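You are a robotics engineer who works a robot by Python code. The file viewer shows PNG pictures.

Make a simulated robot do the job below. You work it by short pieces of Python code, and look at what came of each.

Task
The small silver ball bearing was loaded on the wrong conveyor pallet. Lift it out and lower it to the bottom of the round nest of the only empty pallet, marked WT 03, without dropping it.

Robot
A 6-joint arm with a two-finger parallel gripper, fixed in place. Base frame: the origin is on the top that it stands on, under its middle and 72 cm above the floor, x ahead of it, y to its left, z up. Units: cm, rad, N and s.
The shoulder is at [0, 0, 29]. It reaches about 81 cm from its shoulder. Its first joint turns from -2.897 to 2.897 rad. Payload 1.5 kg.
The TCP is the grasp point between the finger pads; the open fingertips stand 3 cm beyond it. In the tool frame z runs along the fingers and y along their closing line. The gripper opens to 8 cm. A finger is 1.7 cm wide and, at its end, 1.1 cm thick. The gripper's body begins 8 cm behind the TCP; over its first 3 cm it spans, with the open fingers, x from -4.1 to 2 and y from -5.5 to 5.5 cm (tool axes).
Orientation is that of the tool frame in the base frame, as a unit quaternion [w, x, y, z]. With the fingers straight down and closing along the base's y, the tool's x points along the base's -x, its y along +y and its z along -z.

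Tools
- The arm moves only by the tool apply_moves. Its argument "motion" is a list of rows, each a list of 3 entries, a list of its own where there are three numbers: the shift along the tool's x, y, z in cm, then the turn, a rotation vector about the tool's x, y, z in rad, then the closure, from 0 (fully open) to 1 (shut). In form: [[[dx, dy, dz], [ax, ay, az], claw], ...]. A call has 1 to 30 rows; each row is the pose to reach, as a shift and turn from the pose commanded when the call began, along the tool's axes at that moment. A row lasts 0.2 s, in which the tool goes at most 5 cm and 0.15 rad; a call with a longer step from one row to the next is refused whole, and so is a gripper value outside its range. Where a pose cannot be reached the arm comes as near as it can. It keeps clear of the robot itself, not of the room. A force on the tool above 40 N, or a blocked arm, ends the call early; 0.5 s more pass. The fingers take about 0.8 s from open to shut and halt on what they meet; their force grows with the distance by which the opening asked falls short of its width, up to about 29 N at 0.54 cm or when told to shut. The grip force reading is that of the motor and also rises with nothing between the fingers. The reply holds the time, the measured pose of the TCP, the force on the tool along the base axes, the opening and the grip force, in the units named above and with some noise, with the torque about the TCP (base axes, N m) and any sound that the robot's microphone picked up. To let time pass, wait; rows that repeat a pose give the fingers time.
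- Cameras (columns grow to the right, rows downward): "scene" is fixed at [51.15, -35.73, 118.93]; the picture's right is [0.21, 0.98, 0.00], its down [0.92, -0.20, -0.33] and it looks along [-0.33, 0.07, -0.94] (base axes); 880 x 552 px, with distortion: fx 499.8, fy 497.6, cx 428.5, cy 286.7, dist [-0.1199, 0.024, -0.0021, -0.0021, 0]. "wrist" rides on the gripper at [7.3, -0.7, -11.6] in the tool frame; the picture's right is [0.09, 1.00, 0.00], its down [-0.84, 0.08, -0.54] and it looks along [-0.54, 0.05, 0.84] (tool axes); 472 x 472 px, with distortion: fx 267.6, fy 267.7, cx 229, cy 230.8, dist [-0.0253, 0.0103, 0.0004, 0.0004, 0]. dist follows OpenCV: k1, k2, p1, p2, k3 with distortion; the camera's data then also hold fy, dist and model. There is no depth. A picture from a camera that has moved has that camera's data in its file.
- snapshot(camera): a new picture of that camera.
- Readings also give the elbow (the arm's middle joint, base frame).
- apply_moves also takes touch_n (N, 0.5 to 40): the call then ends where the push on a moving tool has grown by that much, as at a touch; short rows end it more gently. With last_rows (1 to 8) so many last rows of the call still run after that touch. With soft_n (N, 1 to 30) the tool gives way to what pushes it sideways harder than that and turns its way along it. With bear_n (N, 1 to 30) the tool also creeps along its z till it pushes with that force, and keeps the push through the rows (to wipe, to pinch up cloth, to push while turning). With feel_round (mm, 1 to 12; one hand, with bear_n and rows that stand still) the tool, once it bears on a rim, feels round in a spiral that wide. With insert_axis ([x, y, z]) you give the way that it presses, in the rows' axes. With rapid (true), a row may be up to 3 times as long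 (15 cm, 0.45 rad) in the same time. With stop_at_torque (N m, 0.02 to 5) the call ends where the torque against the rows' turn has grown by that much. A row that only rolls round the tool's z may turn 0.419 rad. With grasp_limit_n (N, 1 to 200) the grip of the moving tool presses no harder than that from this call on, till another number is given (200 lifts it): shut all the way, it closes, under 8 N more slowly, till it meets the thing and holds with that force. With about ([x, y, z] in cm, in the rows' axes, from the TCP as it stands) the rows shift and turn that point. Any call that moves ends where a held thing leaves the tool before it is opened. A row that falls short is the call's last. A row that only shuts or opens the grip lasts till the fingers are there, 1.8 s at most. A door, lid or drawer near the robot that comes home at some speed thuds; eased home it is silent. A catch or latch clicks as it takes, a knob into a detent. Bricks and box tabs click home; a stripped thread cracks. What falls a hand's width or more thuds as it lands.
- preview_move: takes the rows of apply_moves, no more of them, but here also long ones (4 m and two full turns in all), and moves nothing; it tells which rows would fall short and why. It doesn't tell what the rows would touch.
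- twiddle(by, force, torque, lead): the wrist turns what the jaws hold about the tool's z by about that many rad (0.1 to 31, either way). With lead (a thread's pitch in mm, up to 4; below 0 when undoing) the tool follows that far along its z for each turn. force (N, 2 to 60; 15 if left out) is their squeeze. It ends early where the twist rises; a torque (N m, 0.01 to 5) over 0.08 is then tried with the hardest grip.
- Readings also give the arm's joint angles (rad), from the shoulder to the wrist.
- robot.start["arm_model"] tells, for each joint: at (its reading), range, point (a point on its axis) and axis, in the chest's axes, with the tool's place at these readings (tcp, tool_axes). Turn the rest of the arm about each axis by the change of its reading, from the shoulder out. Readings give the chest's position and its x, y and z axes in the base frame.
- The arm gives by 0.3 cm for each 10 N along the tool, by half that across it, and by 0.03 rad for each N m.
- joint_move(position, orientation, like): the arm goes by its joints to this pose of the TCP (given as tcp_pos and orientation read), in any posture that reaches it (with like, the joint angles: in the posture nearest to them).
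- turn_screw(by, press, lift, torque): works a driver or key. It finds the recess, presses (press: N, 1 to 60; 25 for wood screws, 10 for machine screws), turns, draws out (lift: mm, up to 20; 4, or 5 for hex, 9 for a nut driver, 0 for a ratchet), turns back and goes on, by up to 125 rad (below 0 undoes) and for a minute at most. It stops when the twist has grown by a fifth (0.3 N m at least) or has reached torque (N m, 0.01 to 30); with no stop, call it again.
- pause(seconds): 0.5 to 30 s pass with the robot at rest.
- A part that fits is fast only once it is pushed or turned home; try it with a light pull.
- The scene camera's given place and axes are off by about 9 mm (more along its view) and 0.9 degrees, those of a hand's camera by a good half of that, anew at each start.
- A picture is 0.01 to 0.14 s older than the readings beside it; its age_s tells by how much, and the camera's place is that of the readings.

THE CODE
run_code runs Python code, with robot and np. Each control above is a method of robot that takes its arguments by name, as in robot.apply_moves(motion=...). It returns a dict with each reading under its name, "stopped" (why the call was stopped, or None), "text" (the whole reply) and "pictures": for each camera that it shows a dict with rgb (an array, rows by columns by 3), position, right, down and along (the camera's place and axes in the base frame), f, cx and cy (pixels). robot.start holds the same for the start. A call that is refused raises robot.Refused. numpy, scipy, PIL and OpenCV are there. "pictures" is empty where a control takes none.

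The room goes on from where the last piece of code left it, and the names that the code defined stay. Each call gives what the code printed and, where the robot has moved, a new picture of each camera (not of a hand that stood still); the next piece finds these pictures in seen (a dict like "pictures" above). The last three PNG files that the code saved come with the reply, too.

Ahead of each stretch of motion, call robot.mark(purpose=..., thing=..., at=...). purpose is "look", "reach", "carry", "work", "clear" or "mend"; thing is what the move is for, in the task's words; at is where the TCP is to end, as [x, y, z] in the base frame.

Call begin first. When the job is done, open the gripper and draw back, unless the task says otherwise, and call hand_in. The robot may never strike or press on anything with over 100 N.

Request:
begin()

```text
The code runs in /workdir/runs/start0.
time_s: 0.0
tcp_pos: [27.7, -8.58, 50.64]
orientation: [0.001, -0.001, 1.0, 0.0]
wrist_force: [-0.7, -0.1, 0.2]
moment: [-0.02, 0.0, 0.0]
gripper_width: 7.98
gripper_force: 0.1
joint angles: [0.302, 0.059, 0.0, 1.086, -1.108, 2.655, -1.41]
elbow: [4.48, -1.28, 58.92]
chest position: [0.05, -0.03, 29.0]
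chest axes: [[1.0, 0.0, 0.0], [0.0, 1.0, 0.0], [0.0, 0.0, 1.0]]
at 0 s; pictures: scene, wrist
```

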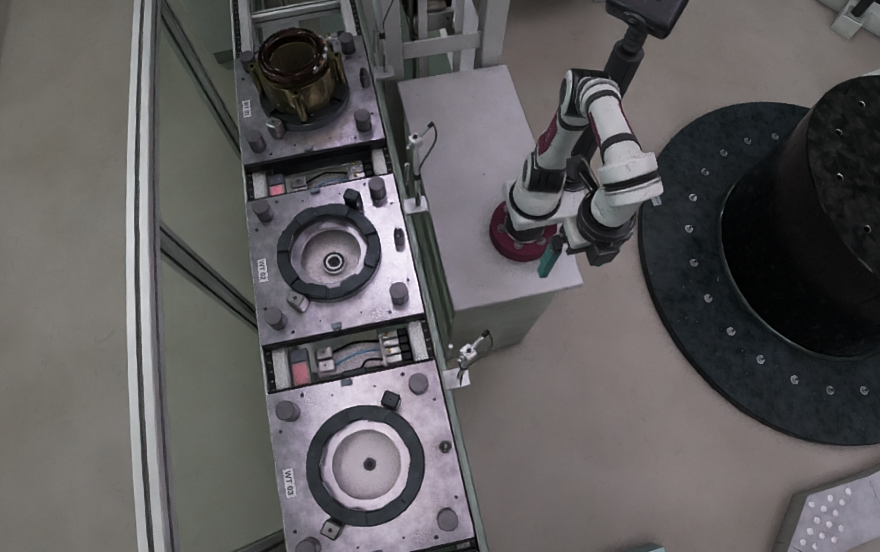

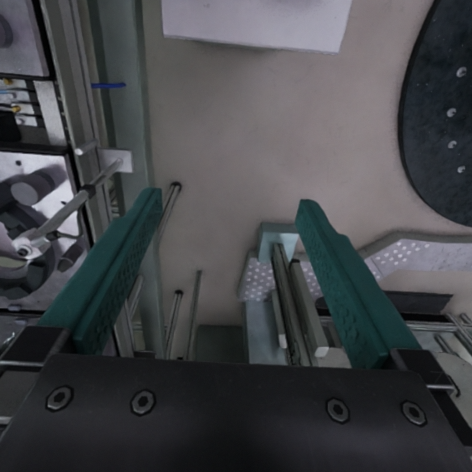

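```python
import cv2, json
from PIL import Image
s=robot.start
print(s.keys())
for k,v in s.items():
    if k not in('pictures','text'): print(k,v)
for c,p in s['pictures'].items():
    print(c,{k:(v if k!='rgb' else v.shape) for k,v in p.items()})
def crop(p,x0,y0,x1,y1,k,name):
    im=Image.fromarray(p['rgb']).crop((x0,y0,x1,y1)).resize(((x1-x0)*k,(y1-y0)*k),Image.BICUBIC); im.save(name)
sc=s['pictures']['scene']
crop(sc,240,165,440,355,5,'a.png')
crop(sc,255,345,485,552,5,'b.png')
crop(sc,210,0,450,200,4,'c.png')
```

```text
dict_keys(['stopped', 'text', 'time_s', 'tcp_pos', 'orientation', 'wrist_force', 'moment', 'gripper_width', 'gripper_force', 'joint angles', 'elbow', 'chest position', 'chest axes', 'pictures', 'arm_model'])
stopped None
time_s 0.0
tcp_pos [27.7, -8.58, 50.64]
orientation [0.001, -0.001, 1.0, 0.0]
wrist_force [-0.7, -0.1, 0.2]
moment [-0.02, 0.0, 0.0]
gripper_width 7.98
gripper_force 0.1
joint angles [0.302, 0.059, 0.0, 1.086, -1.108, 2.655, -1.41]
elbow [4.48, -1.28, 58.92]
chest position [0.05, -0.03, 29.0]
chest axes [[1.0, 0.0, 0.0], [0.0, 1.0, 0.0], [0.0, 0.0, 1.0]]
arm_model {'at': [0.30264, 0.05882, 0.0, 1.08542, -1.10811, 2.65395, -1.41092], 'range': [[-2.86234, 2.86234], [-1.46608, 2.05949], [0.0, 0.0], [0.03491, 2.56563], [-2.86234, 2.86234], [-2.86234, 2.86234], [-3.00197, 3.00197]], 'point': [[0.0, 0.0, -10.0], [0.0, 0.0, 0.0], [0.51, -0.16, 8.99], [4.54, -1.42, 29.78], [11.15, -3.48, 36.21], [27.69, -8.65, 44.09], [27.7, -8.64, 37.09]], 'axis': [[0.0, 0.0, -1.0], [0.2981, 0.9545, 0.0], [0.0, 0.0, 0.0], [0.2981, 0.9545, 0.0], [0.869, -0.2714, 0.4137], [0.8559, 0.1376, -0.4985], [0.0019, 0.0005, -1.0]], 'slides': [False, False, False, False, False, False, False], 'tcp': [27.73, -8.64, 21.59], 'tool_axes': [[-1.0, 0.0005, -0.0019], [0.0005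, 1.0, 0.0005], [0.0019, 0.0005, -1.0]]}
scene {'position': array([ 51.15, -35.73, 118.93]), 'right': array([0.2127, 0.9771, 0.    ]), 'down': array([ 0.9208, -0.2004, -0.3345]), 'along': array([-0.3269,  0.0711, -0.9424]), 'f': 499.8, 'cx': 428.5, 'cy': 286.7, 'fy': 497.6, 'dist': array([-0.1199,  0.024 , -0.0021, -0.0021,  0.    ]), 'model': 'radial', 'age_s': 0.068, 'rgb': (552, 880, 3)}
wrist {'position': array([20.39, -9.2 , 62.07]), 'right': array([-0.092 ,  0.9958,  0.0015]), 'down': array([0.8356, 0.0763, 0.544 ]), 'along': array([ 0.5416,  0.0512, -0.8391]), 'f': 267.6, 'cx': 229.0, 'cy': 230.8, 'fy': 267.7, 'dist': array([-0.0253,  0.0103,  0.0004,  0.0004,  0.    ]), 'model': 'radial', 'age_s': 0.035, 'rgb': (472, 472, 3)}
at 0 s; pictures: a.png, b.png, c.png
```

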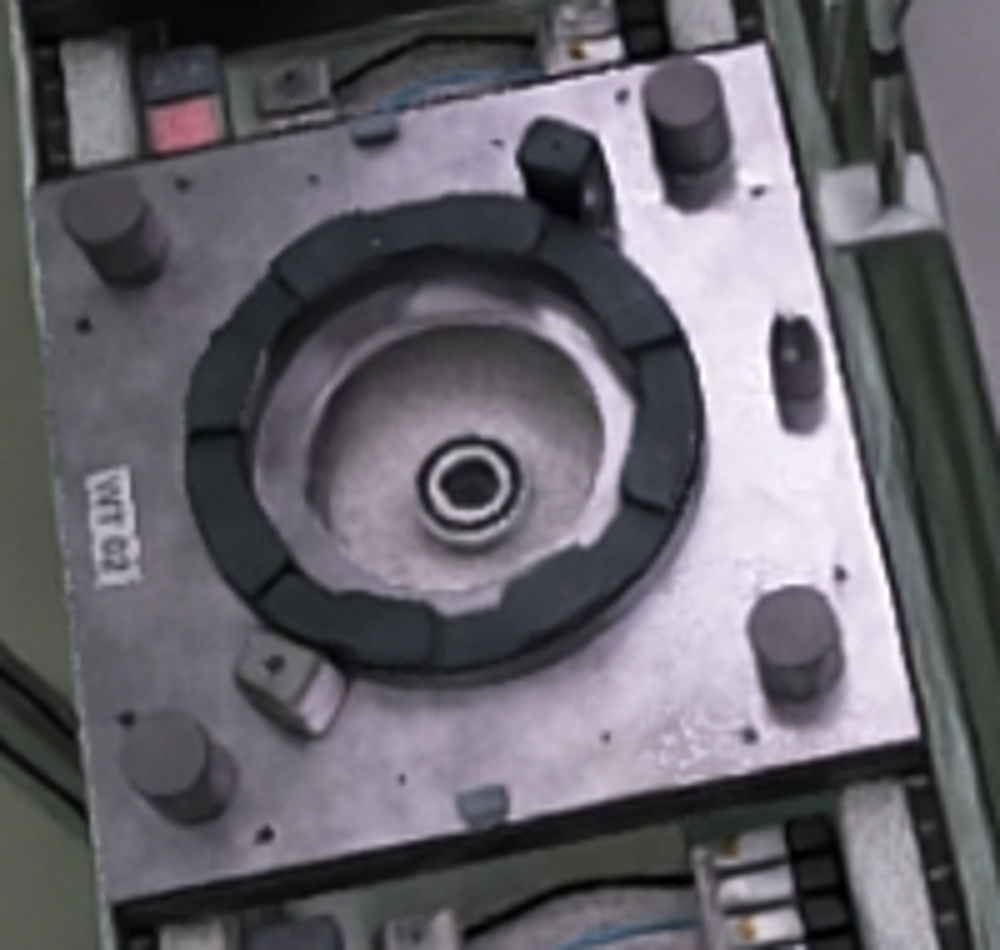

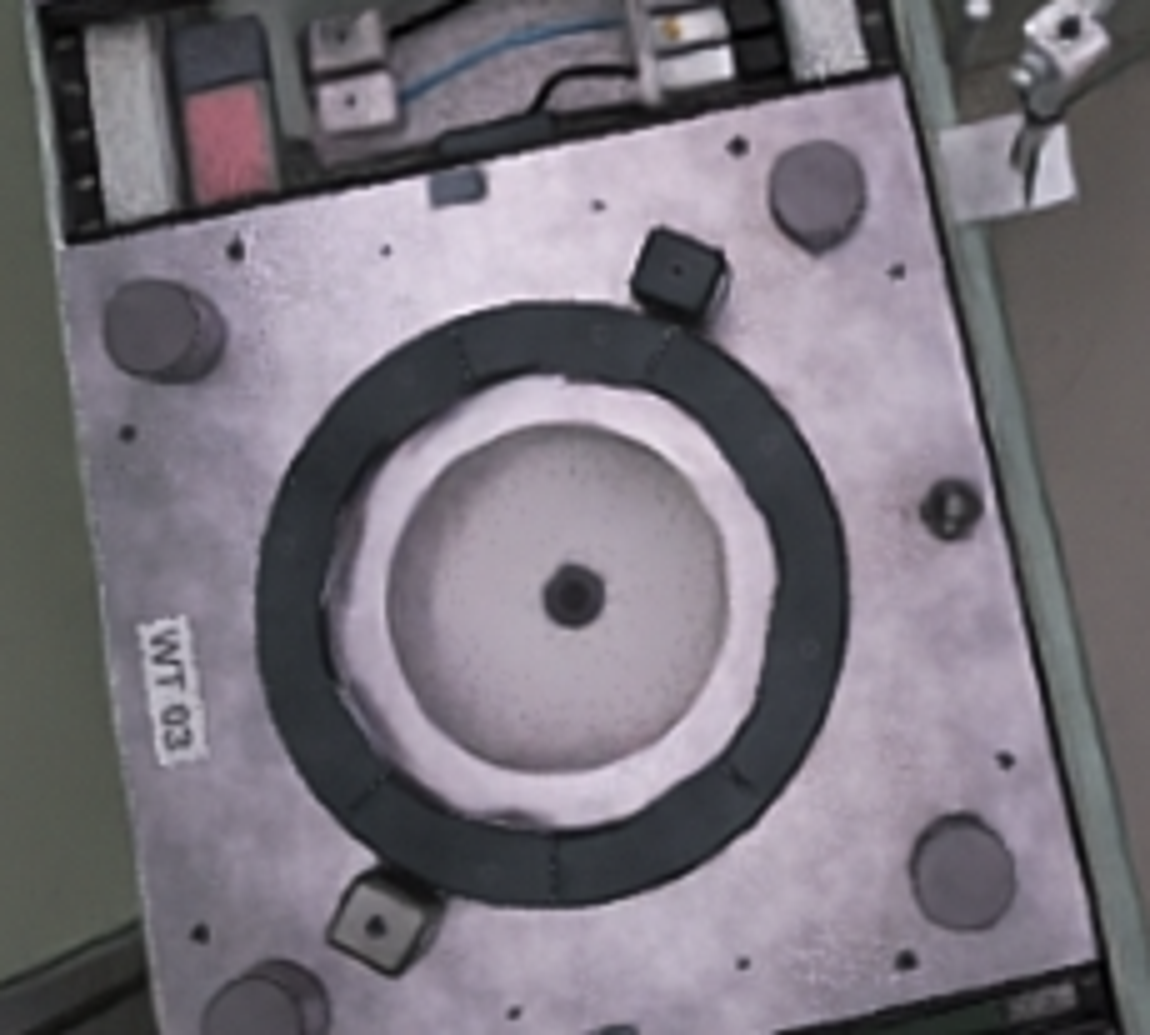

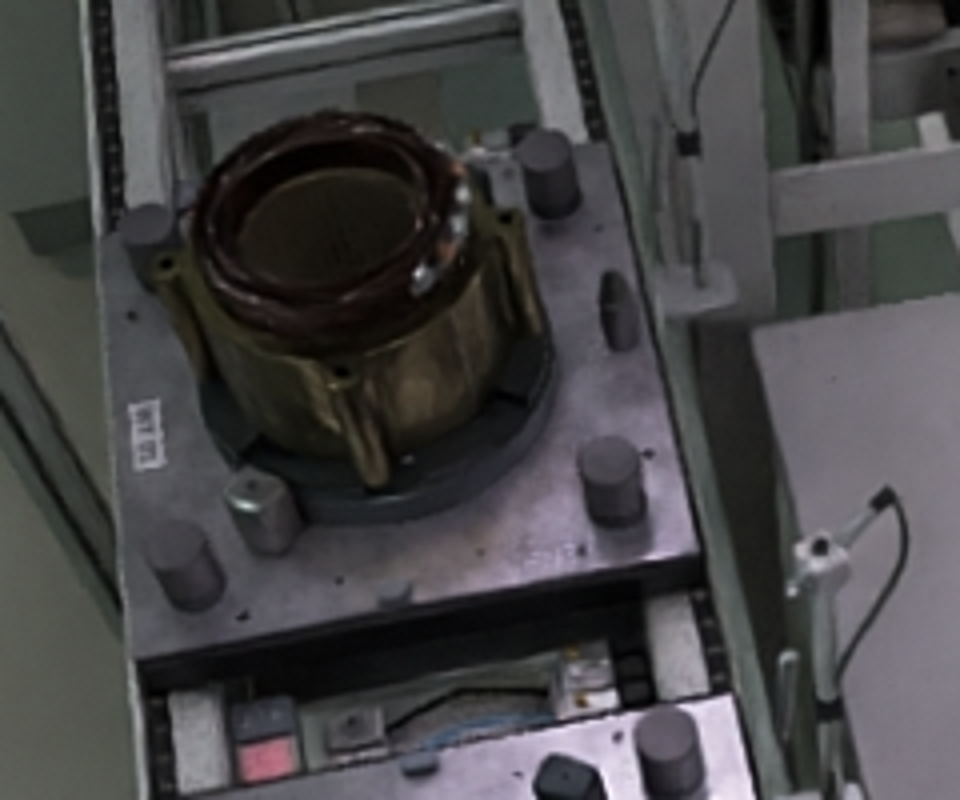

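```python
def K(p): return np.array([[p['f'],0,p['cx']],[0,p.get('fy',p['f']),p['cy']],[0,0,1.]])
def ray(p,u,v):
    x,y=cv2.undistortPoints(np.array([[[u,v]]],float),K(p),np.array(p['dist'],float))[0,0]
    d=x*np.array(p['right'])+y*np.array(p['down'])+np.array(p['along'])
    return np.array(p['position'],float),d/np.linalg.norm(d)
def atz(p,u,v,z):
    o,d=ray(p,u,v); return o+d*(z-o[2])/d[2]
def proj(p,X):
    X=np.atleast_2d(X)-np.array(p['position'])
    R=np.array([p['right'],p['down'],p['along']])
    return cv2.projectPoints((X@R.T).reshape(-1,1,3),np.zeros(3),np.zeros(3),K(p),np.array(p['dist'],float))[0].reshape(-1,2)
def tri(*obs):
    A=np.zeros((3,3));b=np.zeros(3);rs=[]
    for p,u,v in obs:
        o,d=ray(p,u,v);M=np.eye(3)-np.outer(d,d);A+=M;b+=M@o;rs.append((o,M))
    X=np.linalg.solve(A,b)
    return X.round(2),[round(float(np.linalg.norm(M@(X-o))),2) for o,M in rs]
w0=s['pictures']['wrist']
crop(w0,0,0,160,170,6,'a.png')
crop(w0,0,130,160,330,6,'b.png')
crop(sc,385,280,515,470,6,'c.png')
```

```text
at 0 s; pictures: a.png, b.png, c.png
```

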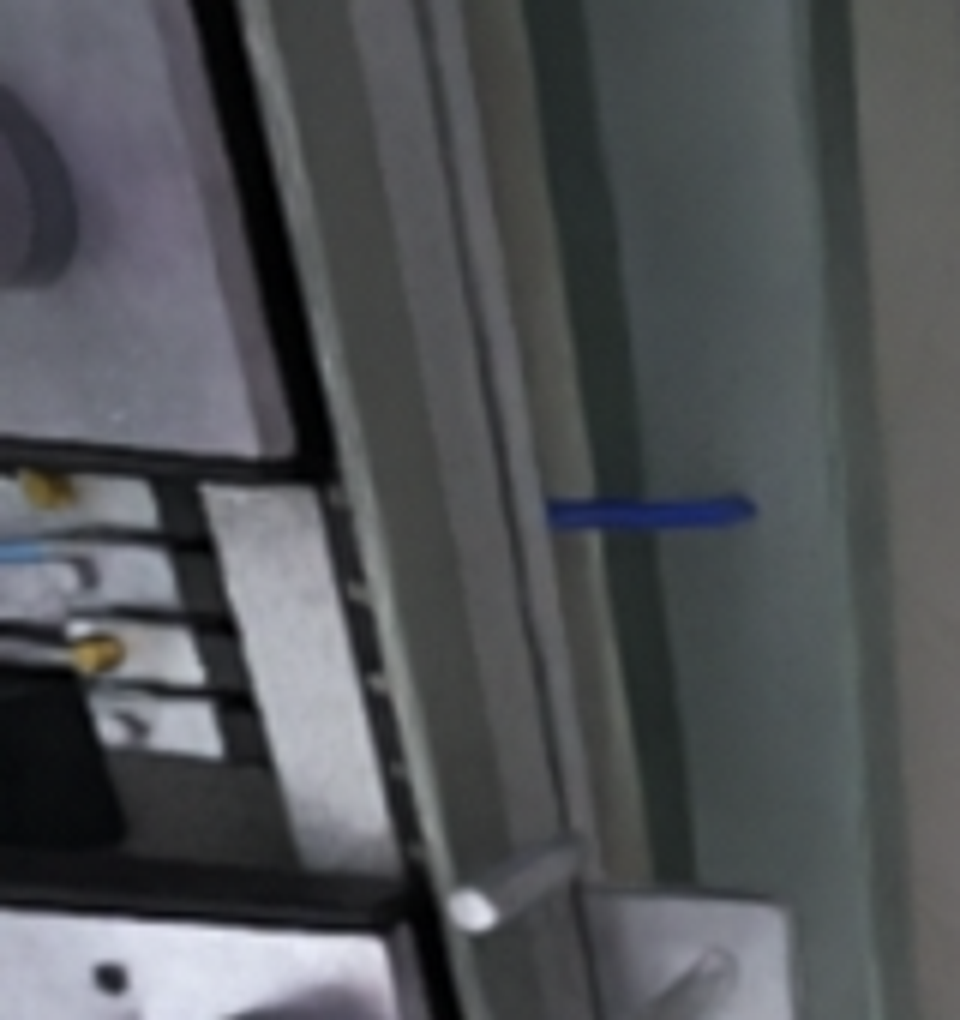

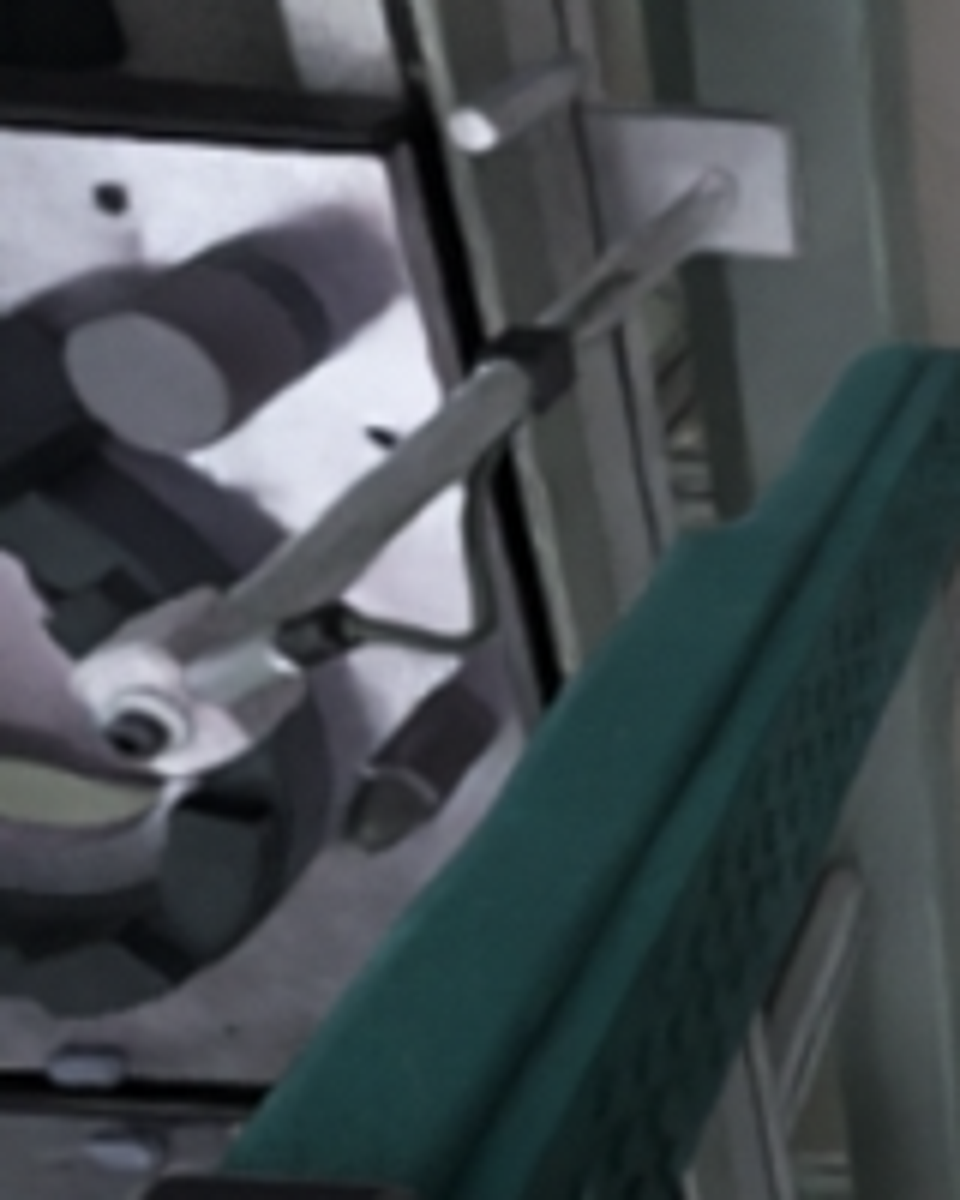

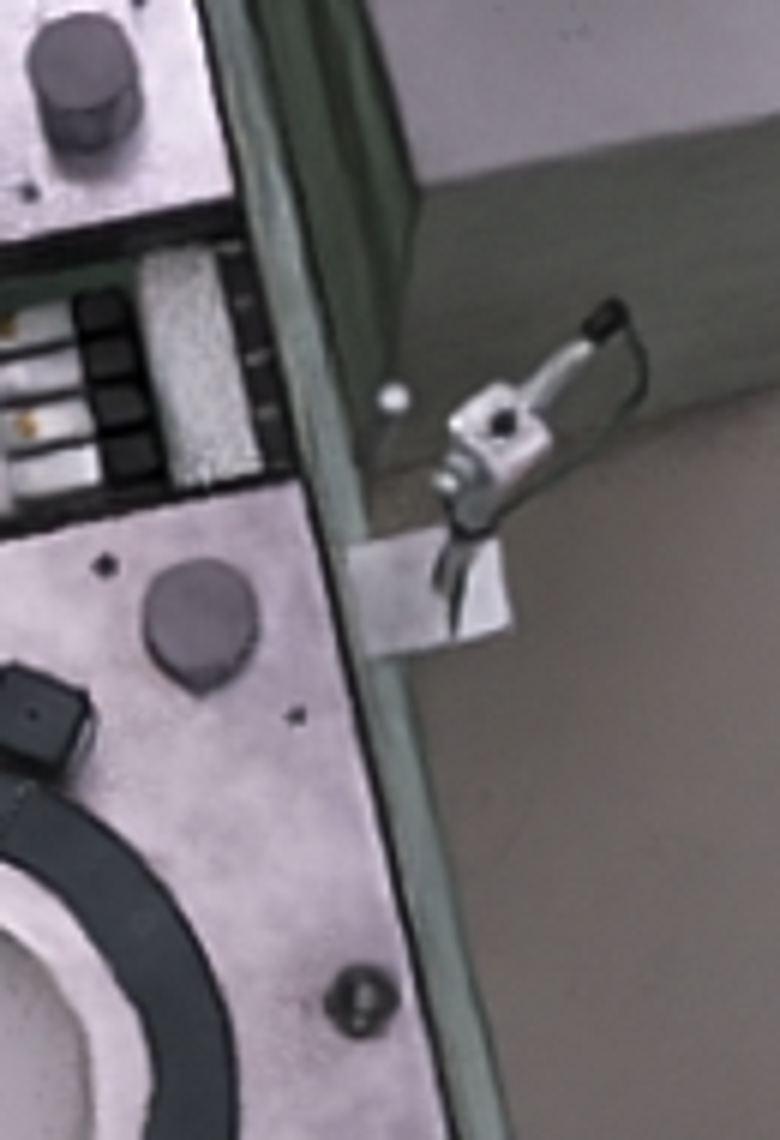

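```python
S=lambda x,y:(sc,385+x/6-.42,280+y/6-.42)
Wa=lambda x,y:(w0,x/6-.42,y/6-.42)
Wb=lambda x,y:(w0,x/6-.42,130+y/6-.42)
for n,a,b in [('c02',S(236,195),Wa(258,455)),('c03',S(300,481),Wb(383,157)),('hole',S(105,566),Wb(110,198)),('hole2',S(296,715),Wb(380,435)),
 ('post',S(200,620),Wb(146,381)),('pin',S(394,398),Wb(473,130)),('sensor top',S(503,422),Wb(135,735)),('sensor end',S(607,318),Wb(320,635)),('plate',S(512,626),Wb(795,255)),('cone',S(362,1000),Wb(365,835))]:
    print(n,tri(a,b))
for z in (10,15,20,25):
    print(z,atz(sc,334,262,z),atz(sc,369.5,463.7,z))
```

```text
c02 (array([ 23.92, -30.73,  26.28]), [0.02, 0.02])
c03 (array([ 33.5 , -30.7 ,  26.06]), [0.02, 0.02])
hole (array([ 34.91, -37.17,  26.26]), [0.06, 0.06])
hole2 (array([ 40.65, -32.39,  26.22]), [0.03, 0.03])
post (array([ 37.66, -34.76,  30.01]), [0.05, 0.05])
pin (array([ 31.97, -27.41,  28.13]), [0.03, 0.03])
sensor top (array([ 36.39, -26.21,  43.33]), [0.02, 0.02])
sensor end (array([ 34.29, -22.93,  43.36]), [0.0, 0.0])
plate (array([ 38.36, -24.34,  17.89]), [0.05, 0.05])
cone (array([ 49.52, -32.44,  31.15]), [0.08, 0.08])
10 [  2.54973123 -47.997926    10.        ] [ 49.24731569 -47.88651732  10.        ]
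15 [  4.78053398 -47.43481547  15.        ] [ 49.33465088 -47.32852057  15.        ]
20 [  7.01133673 -46.87170494  20.        ] [ 49.42198606 -46.77052381  20.        ]
25 [  9.24213949 -46.30859441  25.        ] [ 49.50932124 -46.21252705  25.        ]
at 0 s; pictures: none, as the robot has not moved
```

```python
ims=[robot.snapshot(camera='scene')['pictures']['scene'] for i in range(8)]
sc2=dict(ims[0]); sc2['rgb']=np.mean([i['rgb'].astype(float) for i in ims],0).round().astype(np.uint8)
crop(sc2,470,50,690,300,4,'a.png')
crop(sc2,270,195,390,310,9,'b.png')
crop(sc2,300,400,430,530,8,'c.png')
```

```text
at 0 s; pictures: a.png, b.png, c.png
```

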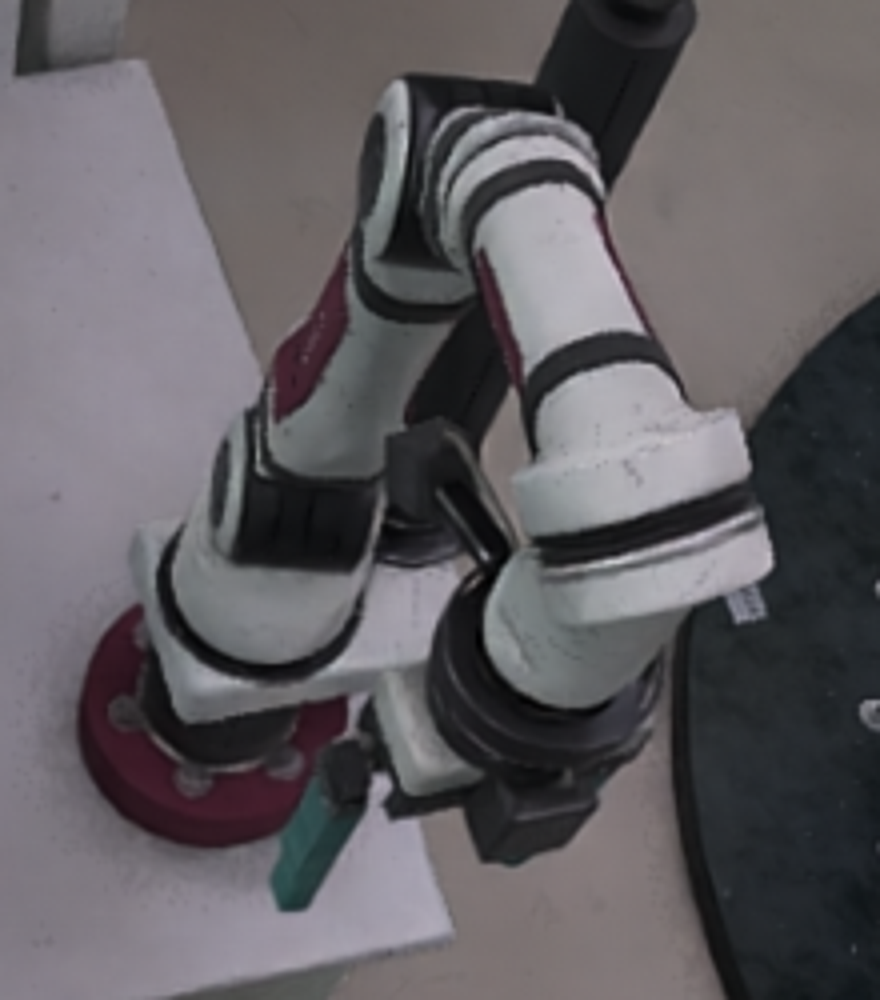

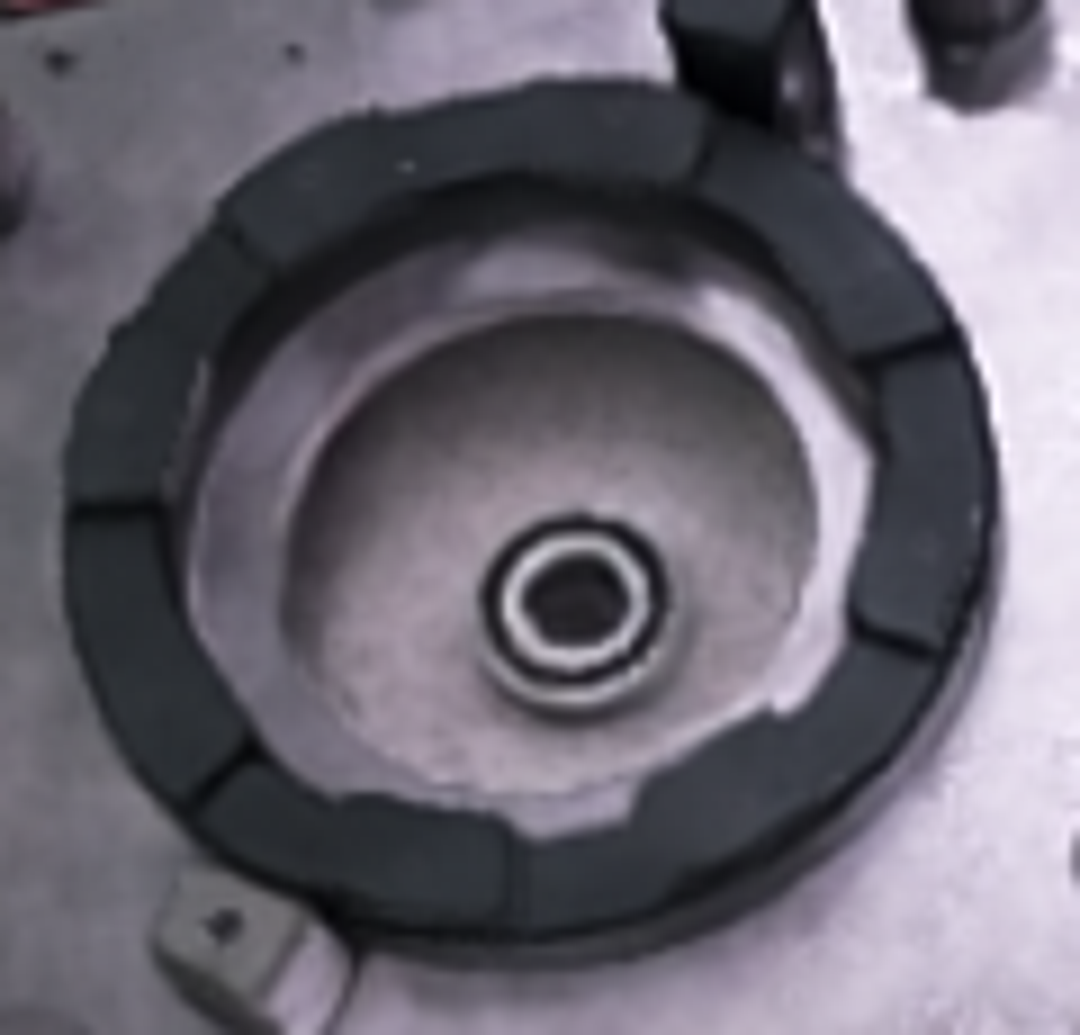

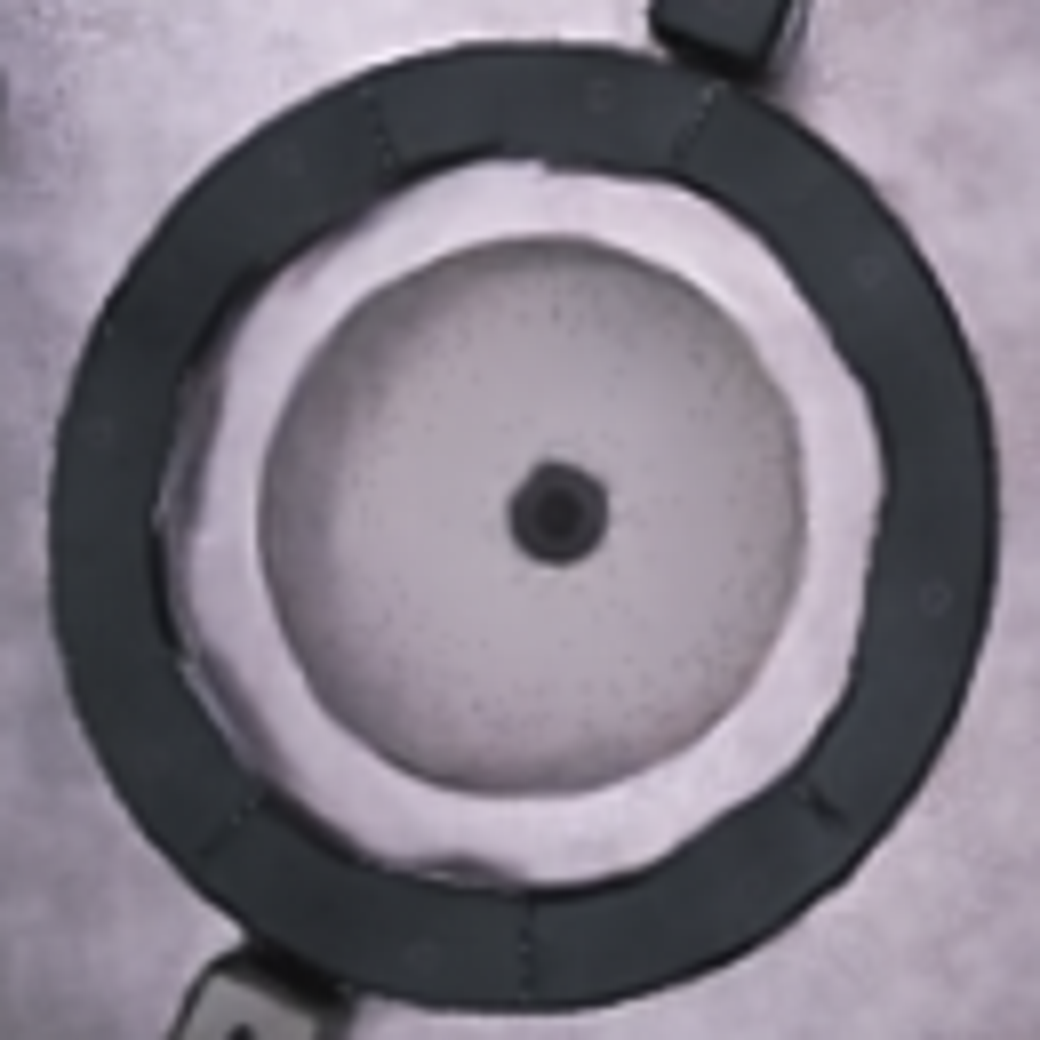

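```python
A=lambda x,y:(240+x/5-.4,165+y/5-.4)   # first crops
B=lambda x,y:(255+x/5-.4,345+y/5-.4)
A2=lambda x,y:(270+x/9-.44,195+y/9-.44)
B2=lambda x,y:(300+x/8-.44,400+y/8-.44)
pairs=[((182,184),(235,250)),((313,179),(386,250)),((497,143),(598,205)),((622,96),(738,146)),((757,191),(897,271)),((84,325),(128,433)),((840,574),(1006,760)),((749,736),(906,961)),((605,737),(743,963)),((402,778),(514,1013)),((126,719),(200,934))]
ds=[]
for a,b in pairs:
    pa,pb=atz(sc,*A(*a),26.2),atz(sc,*B(*b),26.2); ds.append(pb-pa); print(pa.round(2),pb.round(2),(pb-pa).round(2))
off=np.mean(ds,0);print(off)
scv=dict(sc); scv['position']=sc['position']+off
def st(a,b): return tri((scv,*a),(sc,*b))
print('post',st(A(793,628),B(963,872)),st(A(683,92),B(817,190)),st(A(103,210),B(155,328)))
print('blk',st(A(556,146),B(677,270)),'grey',st(A(274,664),B(376,926)))
print('seam',st(A2(515,935),B2(527,1005)),st(A2(190,805),B2(205,858)),st(A2(715,115),B2(712,88)),st(A2(218,220),B2(368,90)),st(A2(935,648),B2(848,820)))
print('bearing top vs screw',st(A2(575,598),B2(558,514)))
def fitc(P):
    P=np.array(P)[:,:2];a=np.c_[2*P,np.ones(len(P))];c=np.linalg.lstsq(a,(P**2).sum(1),rcond=None)[0];r=np.sqrt(c[2]+c[0]**2+c[1]**2);return c[:2].round(2),round(r,2),round(np.std(np.linalg.norm(P-c[:2],axis=1)),2)
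for z in (25,26.2,27,28,29):
    print(z,'bowl edge',fitc([atz(sc,*B2(*q),z) for q in [(260,520),(540,236),(806,510),(530,797),(340,318),(730,315),(725,715),(335,715)]]),
      fitc([atz(scv,*A2(*q),z) for q in [(283,600),(570,312),(818,520),(520,797),(370,400),(740,365),(350,730)]]))
for z in (28,29,30,31):
    print(z,'ring out',fitc([atz(sc,*B2(*q),z) for q in [(50,530),(530,40),(998,520),(530,1012),(190,182),(865,190),(850,878),(185,870)]]),
      fitc([atz(scv,*A2(*q),z) for q in [(63,520),(580,75),(992,480),(520,938),(215,215),(860,200),(190,810),(830,790)]]))
    print('  in',fitc([atz(sc,*B2(*q),z) for q in [(150,540),(560,172),(882,500),(530,892),(250,275),(770,245),(800,760),(260,800)]]))
for z in (21,22,23,24): print(z,'brg',fitc([atz(sc,*A2(*q),z) for q in [(472,605),(678,595),(575,502),(575,697)]]),'screw',atz(sc,*B2(558,514),z).round(2))
```

```text
[ -6.75 -56.26  26.2 ] [ 34.81 -56.19  26.2 ] [41.56  0.07  0.  ]
[ -5.73 -50.72  26.2 ] [ 35.95 -50.67  26.2 ] [41.67  0.05  0.  ]
[ -5.72 -42.8   26.2 ] [ 35.92 -42.69  26.2 ] [41.64  0.11  0.  ]
[ -6.84 -37.21  26.2 ] [ 34.84 -37.19  26.2 ] [4.168e+01 2.000e-02 0.000e+00]
[ -1.04 -32.43  26.2 ] [ 40.63 -32.4   26.2 ] [ 4.167e+01  3.000e-02 -0.000e+00]
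[ -0.98 -61.03  26.2 ] [ 40.66 -61.02  26.2 ] [4.164e+01 1.000e-02 0.000e+00]
[ 16.6  -32.45  26.2 ] [ 58.27 -32.36  26.2 ] [41.67  0.09  0.  ]
[ 22.44 -37.23  26.2 ] [ 64.07 -37.21  26.2 ] [4.164e+01 2.000e-02 0.000e+00]
[ 21.3 -42.7  26.2] [ 62.94 -42.7   26.2 ] [41.65  0.    0.  ]
[ 21.28 -50.69  26.2 ] [ 62.96 -50.72  26.2 ] [ 4.168e+01 -3.000e-02  0.000e+00]
[ 16.62 -61.06  26.2 ] [ 58.29 -60.98  26.2 ] [41.68  0.08  0.  ]
[ 4.16519817e+01  4.11009341e-02 -1.29189588e-15]
post (array([ 61.24, -34.7 ,  29.48]), [0.0, 0.0]) (array([ 37.68, -34.67,  30.22]), [0.03, 0.03]) (array([ 37.61, -58.69,  29.76]), [0.08, 0.08])
blk (array([ 39.52, -40.07,  30.98]), [0.01, 0.01]) grey (array([ 58.83, -54.06,  30.36]), [0.03, 0.03])
seam (array([ 59.48, -48.43,  28.06]), [0.0, 0.0]) (array([ 55.15, -54.75,  28.29]), [0.14, 0.14]) (array([ 41.26, -40.93,  28.81]), [0.12, 0.12]) (array([ 39.51, -50.92,  25.54]), [2.15, 2.15]) (array([ 56.89, -39.52,  33.1 ]), [1.2, 1.2])
bearing top vs screw (array([ 49.48, -46.59,  22.37]), [0.05, 0.05])
25 bowl edge (array([ 49.37, -46.81]), np.float64(6.19), np.float64(0.03)) (array([ 49.41, -46.67]), np.float64(6.08), np.float64(0.1))
26.2 bowl edge (array([ 49.39, -46.66]), np.float64(6.11), np.float64(0.03)) (array([ 49.96, -46.53]), np.float64(6.0), np.float64(0.1))
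27 bowl edge (array([ 49.41, -46.57]), np.float64(6.05), np.float64(0.03)) (array([ 50.33, -46.43]), np.float64(5.95), np.float64(0.1))
28 bowl edge (array([ 49.42, -46.45]), np.float64(5.99), np.float64(0.03)) (array([ 50.79, -46.32]), np.float64(5.89), np.float64(0.1))
29 bowl edge (array([ 49.44, -46.33]), np.float64(5.92), np.float64(0.03)) (array([ 51.25, -46.2 ]), np.float64(5.82), np.float64(0.1))
28 ring out (array([ 49.44, -46.7 ]), np.float64(10.36), np.float64(0.08)) (array([ 49.16, -46.74]), np.float64(10.29), np.float64(0.15))
  in (array([ 49.55, -46.85]), np.float64(7.93), np.float64(0.15))
29 ring out (array([ 49.46, -46.58]), np.float64(10.24), np.float64(0.07)) (array([ 49.64, -46.62]), np.float64(10.17), np.float64(0.15))
  in (array([ 49.57, -46.72]), np.float64(7.84), np.float64(0.15))
30 ring out (array([ 49.48, -46.46]), np.float64(10.13), np.float64(0.07)) (array([ 50.12, -46.5 ]), np.float64(10.06), np.float64(0.14))
  in (array([ 49.58, -46.6 ]), np.float64(7.76), np.float64(0.15))
31 ring out (array([ 49.49, -46.34]), np.float64(10.02), np.float64(0.07)) (array([ 50.6 , -46.38]), np.float64(9.95), np.float64(0.14))
  in (array([ 49.6 , -46.48]), np.float64(7.67), np.float64(0.15))
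21 brg (array([  7.22, -46.84]), np.float64(2.48), np.float64(0.03)) screw [ 49.45 -46.7   21.  ]
22 brg (array([  7.67, -46.73]), np.float64(2.45), np.float64(0.03)) screw [ 49.47 -46.59  22.  ]
23 brg (array([  8.12, -46.62]), np.float64(2.43), np.float64(0.03)) screw [ 49.49 -46.47  23.  ]
24 brg (array([  8.57, -46.5 ]), np.float64(2.4), np.float64(0.03)) screw [ 49.5  -46.36  24.  ]
at 0 s; pictures: none, as the robot has not moved
```

```python
from scipy.spatial.transform import Rotation as Rot, Slerp
from scipy.optimize import least_squares
am=s['arm_model']; chest=np.array([0,0,29.])
def fk(q,full=False):
    T=np.eye(4);Ts=[]
    for i in range(7):
        ax=np.array(am['axis'][i]);p=np.array(am['point'][i])
        M=np.eye(4)
        if np.linalg.norm(ax)>0:
            R=Rot.from_rotvec(ax/np.linalg.norm(ax)*(q[i]-am['at'][i])).as_matrix();M[:3,:3]=R;M[:3,3]=p-R@p
        T=T@M;Ts.append(T)
    P=T[:3,:3]@np.array(am['tcp'])+T[:3,3]+chest;R=T[:3,:3]@np.array(am['tool_axes']).T
    if full: return P,R,[Ts[i][:3,:3]@np.array(am['point'][i])+Ts[i][:3,3]+chest for i in range(7)],Ts
    return P,R
idx=[0,1,3,4,5,6]
def ik(P,R,q0):
    def f(x):
        q=np.zeros(7);q[idx]=x;p,r=fk(q);return np.r_[p-P,20*Rot.from_matrix(r@R.T).as_rotvec()]
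    o=least_squares(f,np.array(q0)[idx]);q=np.zeros(7);q[idx]=o.x;return q,np.linalg.norm(o.fun)
def Rq(q): return Rot.from_quat([q[1],q[2],q[3],q[0]]).as_matrix()
def qR(R):
    x=Rot.from_matrix(R).as_quat();return [float(x[3]),float(x[0]),float(x[1]),float(x[2])]
def lean(az,th):
    a,t=np.radians([az,th]);u=np.array([np.cos(a),np.sin(a),0]);k=np.array([0,0,1.])
    z=np.sin(t)*u-np.cos(t)*k;x=np.cos(t)*u+np.sin(t)*k;return np.c_[x,np.cross(z,x),z]
def row(P0,R0,P,R,c): return [list(map(float,R0.T@(P-P0))),list(map(float,Rot.from_matrix(R0.T@R).as_rotvec())),float(c)]
P0=np.array(s['tcp_pos']);R0=Rq(s['orientation']);q0=np.array(s['joint angles'])
rng=np.random.default_rng(0)
def allik(P,R):
    out=[]
    for i in range(25):
        g=np.array([np.arctan2(-P[1],P[0]),.6,0,1.2,*rng.uniform(-3,3,3)]);q,e=ik(P,R,g);q=(q+np.pi)%(2*np.pi)-np.pi
        if e<.02 and q[3]>0.2 and not any(np.abs(q-o).max()<.05 for o in out): out.append(q)
    return [o.round(2) for o in out]
for az,th in [(-43,28),(-43,29),(-43,30),(-43,32),(-36,30),(-50,30)]:
    R=lean(az,th);P=np.array([49.6,-46.85,21.9])-3*R[:,2]
    print(az,th,allik(P,R));print('   ',robot.preview_move(motion=[row(P0,R0,P,R,0)])['text'])
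for az in (-70,-80,-90,-100,-110):
    R=lean(az,30);P=np.array([7.8,-46.9,21.9])-3*R[:,2];print(az,allik(P,R))
from PIL import ImageDraw
def overlay(p,box,k,lines,name):
    x0,y0,x1,y1=box
    im=Image.fromarray(p['rgb']).crop(box).resize(((x1-x0)*k,(y1-y0)*k),Image.BICUBIC);d=ImageDraw.Draw(im)
    for L,col in lines:
        uv=(proj(p,np.array(L))-[x0,y0]+.5)*k; d.line([tuple(a) for a in uv],fill=col,width=1)
    im.save(name)
def rect(P,R,x0,x1,y0,y1,z): return [P+R@np.array(v) for v in [(x0,y0,z),(x1,y0,z),(x1,y1,z),(x0,y1,z),(x0,y0,z)]]
g=dict(sc2);g['rgb']=(255*(sc2['rgb']/255.)**.6).astype(np.uint8)
overlay(g,(525,140,675,290),7,[(rect(P0,R0,-4.1,2,-5.5,5.5,-8),'red'),(rect(P0,R0,-4.1,2,-5.5,5.5,-11),'yellow'),(rect(P0,R0,-.85,.85,-5.1,-4,3),'blue')],'a.png')
```

```text
-43 28 [array([ 0.76,  1.2 ,  0.  ,  0.21, -0.42,  1.47,  2.71]), array([ 0.76,  1.2 ,  0.  ,  0.21, -2.71, -1.47,  0.42])]
    would fall short: row 1 (row 1: joint 6 at its end (1 is at the shoulder); short by 7.4 cm and 0.349 rad; another posture of the arm reaches the last pose)
-43 29 [array([ 0.76,  1.09,  0.  ,  0.44, -0.36,  1.3 ,  2.77]), array([ 0.76,  1.09,  0.  ,  0.45, -2.78, -1.29,  0.35])]
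    would fall short: row 1 (row 1: joint 6 at its end (1 is at the shoulder); short by 6.9 cm and 0.332 rad; another posture of the arm reaches the last pose)
-43 30 [array([ 0.76,  1.04,  0.  ,  0.55, -2.81, -1.21,  0.32]), array([ 0.76,  1.04,  0.  ,  0.55, -0.33,  1.21,  2.8 ])]
    would fall short: row 1 (row 1: joint 6 at its end (1 is at the shoulder); short by 6.6 cm and 0.314 rad; another posture of the arm reaches the last pose)
-43 32 [array([ 0.76,  0.98,  0.  ,  0.69, -0.28,  1.07,  2.84]), array([ 0.76,  0.98,  0.  ,  0.69, -2.85, -1.07,  0.28])]
    would fall short: row 1 (row 1: joint 6 at its end (1 is at the shoulder); short by 5.6 cm and 0.279 rad; another posture of the arm reaches the last pose)
-36 30 [array([ 0.79,  1.06,  0.  ,  0.52, -0.25,  1.23,  2.62]), array([ 0.79,  1.05,  0.  ,  0.52, -2.71, -1.23,  0.16])]
    would fall short: row 1 (row 1: joint 6 at its end (1 is at the shoulder); short by 8.8 cm and 0.454 rad; another posture of the arm reaches the last pose)
-50 30 [array([ 0.73,  1.05,  0.  ,  0.53, -0.42,  1.23,  2.97]), array([ 0.73,  1.05,  0.  ,  0.53, -2.89, -1.23,  0.5 ])]
    would fall short: row 1 (row 1: joint 6 at its end (1 is at the shoulder); short by 4.2 cm and 0.192 rad; another posture of the arm reaches the last pose)
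-70 [array([1.47, 0.25, 0.  , 1.92, 0.13, 0.55, 2.54]), array([ 1.47,  0.25,  0.  ,  1.92, -2.73, -0.55, -0.32])]
-80 [array([ 1.41,  0.24,  0.  ,  1.94, -3.  , -0.51,  0.1 ]), array([ 1.41,  0.24,  0.  ,  1.93, -0.11,  0.51,  2.99])]
-90 [array([ 1.35,  0.25,  0.  ,  1.93,  3.03, -0.54,  0.56]), array([ 1.35,  0.25,  0.  ,  1.92, -0.39,  0.54, -2.86])]
-100 [array([ 1.29,  0.27,  0.  ,  1.89, -0.6 ,  0.63, -2.52]), array([ 1.29,  0.27,  0.  ,  1.89,  2.86, -0.63,  0.95])]
-110 [array([ 1.24,  0.3 ,  0.  ,  1.84, -0.75,  0.75, -2.27]), array([ 1.24,  0.3 ,  0.  ,  1.84,  2.79, -0.75,  1.26])]
at 0 s; pictures: scene, wrist, a.png
```

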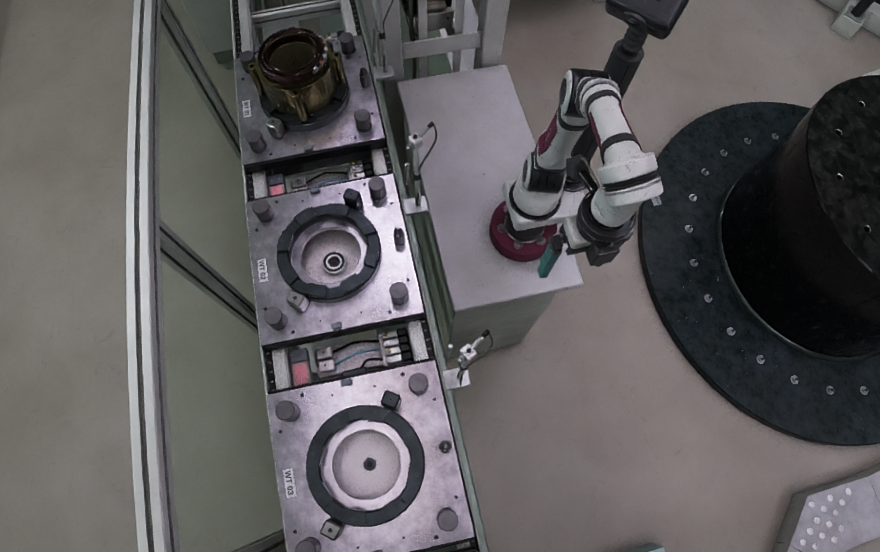

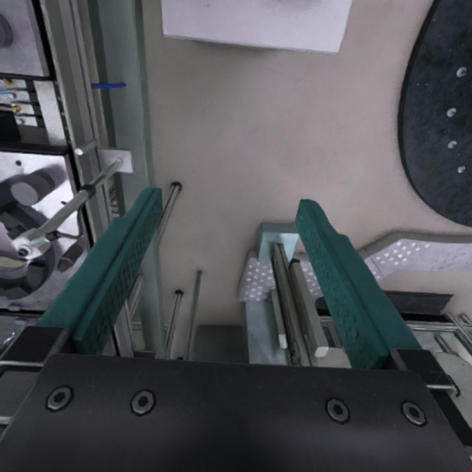

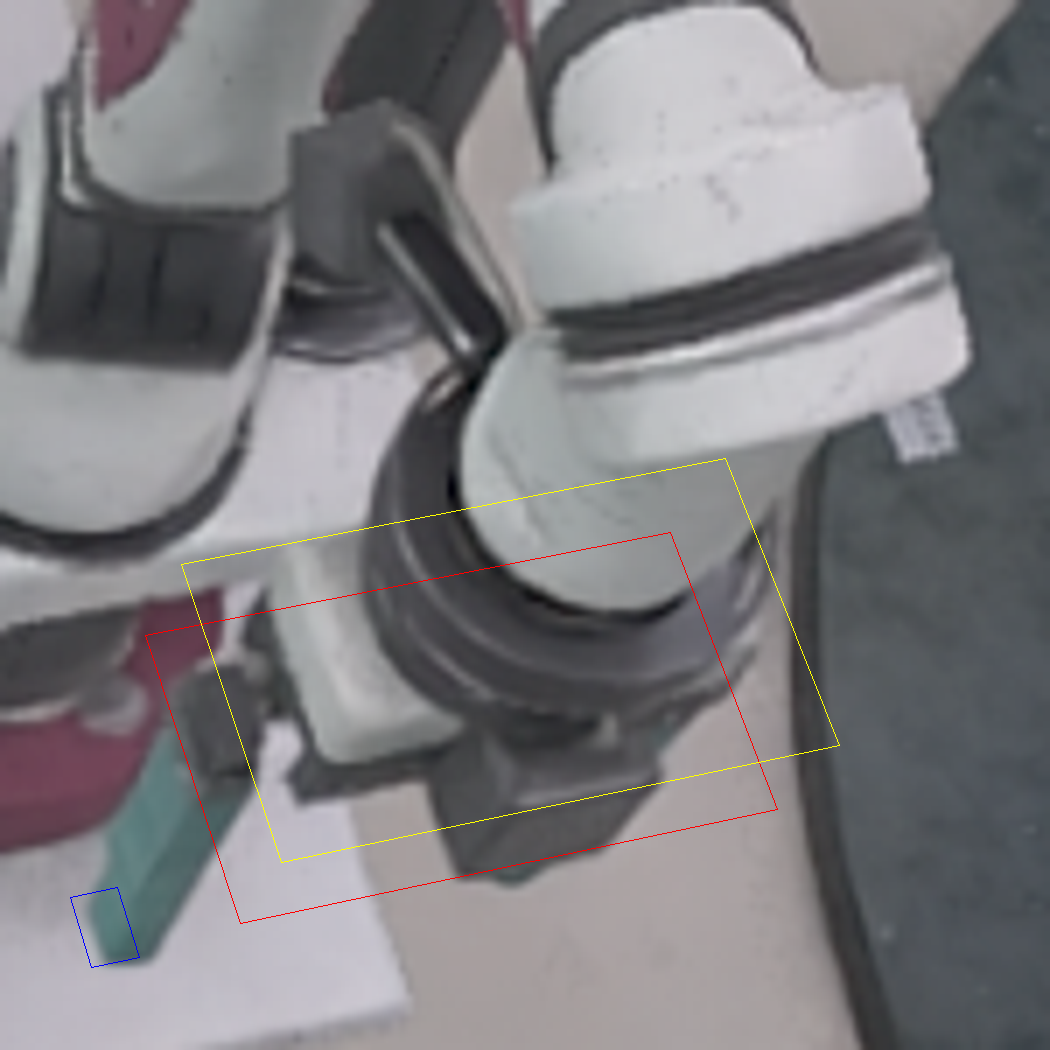

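```python
TH=29.5
Rg=lean(-66,TH)
tipg=np.array([7.8,-46.7,22.0])
Ppre=tipg-(3+15)*Rg[:,2]
qpre,e=ik(Ppre,Rg,[1.5,0.1,0,1.8,0.1,1,2.4]);print(Ppre,qpre.round(2),e)
def jpath(qa,qb,n):
    ts=np.linspace(0,1,400);F=[fk(qa+(qb-qa)*t) for t in ts]
    d=np.r_[0,np.cumsum([max(np.linalg.norm(F[i+1][0]-F[i][0])/5,Rot.from_matrix(F[i][1].T@F[i+1][1]).magnitude()/.15) for i in range(399)])]
    print('min rows',d[-1])
    return [qa+(qb-qa)*np.interp(d[-1]*k/n,d,ts) for k in range(1,n+1)]
qs0,_=ik(P0,R0,q0)
qs=jpath(qs0,qpre,30)
rows=[]
for k,q in enumerate(qs):
    P,R,J,_=fk(q,True)
    rows.append(row(P0,R0,P,R,0 if k<20 else 0.2))
    if k%2: print(k,(P+3*R[:,2]).round(1),'cam',(P+R@[7.3,-.7,-11.6]).round(1),'wrist',J[5].round(1),'elb',J[3].round(1))
print(robot.preview_move(motion=rows)['text'])
print('sensor2',atz(sc,415,137,43.3))
for q in [(443,483),(448,425),(500,383),(552,438),(505,483)]: print(atz(*S(*q),43).round(2))
```

```text
[  4.1948393  -38.60267648  37.66640253] [ 1.58 -0.09  0.    1.83 -0.04  1.1   2.31] 8.826641107079152e-13
min rows 28.73920250732449
1 [ 27.  -11.7  46.6] cam [ 19.8 -10.1  61.2] wrist [ 27.  -11.3  72.1] elb [ 4.1 -1.7 58.8]
3 [ 26.1 -14.7  45.5] cam [ 19.5 -10.9  60. ] wrist [ 26. -14.  71.] elb [ 3.6 -1.9 58.9]
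5 [ 25.1 -17.5  44.4] cam [ 19.6 -11.8  58.7] wrist [ 24.7 -16.5  69.9] elb [ 3.1 -2.1 58.9]
7 [ 24.1 -20.1  43.3] cam [ 19.9 -13.   57.5] wrist [ 23.2 -18.8  68.8] elb [ 2.7 -2.2 59. ]
9 [ 22.9 -22.6  42.3] cam [ 20.4 -14.5  56.3] wrist [ 21.5 -20.8  67.7] elb [ 2.3 -2.2 59. ]
11 [ 21.7 -24.9  41.3] cam [ 20.8 -16.3  55.2] wrist [ 19.6 -22.7  66.6] elb [ 1.9 -2.2 59. ]
13 [ 20.3 -27.1  40.3] cam [ 21.1 -18.6  54.3] wrist [ 17.5 -24.3  65.5] elb [ 1.5 -2.1 59. ]
15 [ 18.9 -29.1  39.4] cam [ 21.1 -21.2  53.5] wrist [ 15.4 -25.7  64.4] elb [ 1.2 -1.9 59.1]
17 [ 17.3 -31.   38.6] cam [ 20.7 -24.   52.9] wrist [ 13.2 -26.8  63.4] elb [ 0.9 -1.8 59.1]
19 [ 15.6 -32.8  37.8] cam [ 19.6 -27.   52.5] wrist [ 10.9 -27.6  62.3] elb [ 0.6 -1.6 59.1]
21 [ 13.8 -34.5  37.1] cam [ 18.  -30.1  52.3] wrist [  8.6 -28.2  61.3] elb [ 0.4 -1.4 59.1]
23 [ 11.8 -36.1  36.5] cam [ 15.6 -32.9  52.1] wrist [  6.3 -28.6  60.3] elb [ 0.3 -1.1 59.1]
25 [  9.6 -37.6  36. ] cam [ 12.7 -35.4  51.9] wrist [  4.1 -28.8  59.2] elb [ 0.1 -0.9 59.1]
27 [  7.3 -38.8  35.5] cam [  9.1 -37.5  51.7] wrist [  1.8 -28.7  58.2] elb [ 0.  -0.7 59.2]
29 [  4.8 -40.   35.1] cam [  5.1 -38.9  51.4] wrist [ -0.3 -28.5  57.3] elb [-0.  -0.4 59.2]
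would fall short: row 22, 23, 24, 25, 26, 27, 28, 29, 30 (row 22: joint 6 at its end (1 is at the shoulder); short by 0.5 cm and 1.693 rad; another posture of the arm reaches the last pose)
sensor2 [ -3.90985332 -26.24312559  43.3       ]
[ 37.54 -28.06  43.  ]
[ 36.09 -27.59  43.  ]
[ 35.3  -26.01  43.  ]
[ 37.   -25.04  43.  ]
[ 37.89 -26.51  43.  ]
at 0 s; pictures: scene, wrist
```

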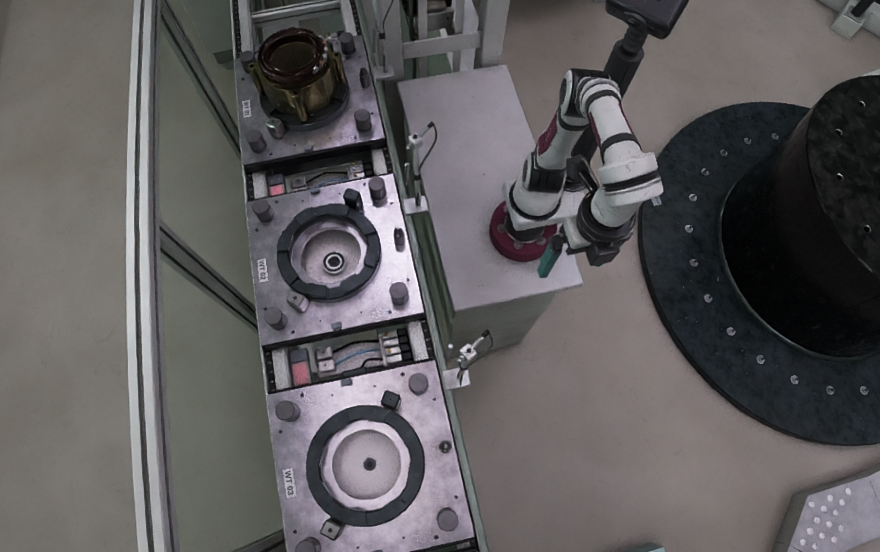

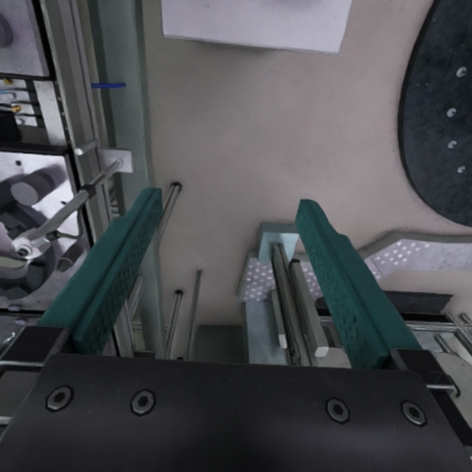

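```python
def unwrap(rows):
    prev=np.zeros(3)
    for r in rows:
        v=np.array(r[1]);n=np.linalg.norm(v)
        if n>1e-6:
            w=v/n*(n-2*np.pi)
            if np.linalg.norm(w-prev)<np.linalg.norm(v-prev): v=w
        r[1]=list(map(float,v));prev=v
    return rows
rows=unwrap(rows)
t=robot.preview_move(motion=rows)['text'];print(t)
print(max(np.linalg.norm(np.subtract(rows[i+1][1],rows[i][1])) for i in range(29)))
if 'would fall short' not in t:
    robot.mark(purpose='reach',thing='small silver ball bearing',at=list(map(float,Ppre)))
    try:
        r=robot.apply_moves(motion=rows);print(r['text']);Pc,Rc=Ppre.copy(),Rg.copy()
    except robot.Refused as e: print('refused',e)
```

```text
every row is in reach
0.17723388324213346
time_s: 6.4
tcp_pos: [4.14, -39.0, 37.57]
orientation: [0.136, 0.81, -0.528, 0.216]
wrist_force: [0.4, 0.7, 0.6]
moment: [0.02, -0.02, 0.03]
gripper_width: 6.4
gripper_force: 0.0
joint angles: [1.588, -0.075, 0.0, 1.826, -0.028, 1.098, 2.302]
elbow: [-0.05, -1.01, 59.08]
joints allow a turn about the tool's z of: [0.698, -5.236]
chest position: [0.05, -0.03, 29.0]
chest axes: [[1.0, 0.0, 0.0], [0.0, 1.0, 0.0], [0.0, 0.0, 1.0]]
at 6 s; pictures: scene, wrist
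```

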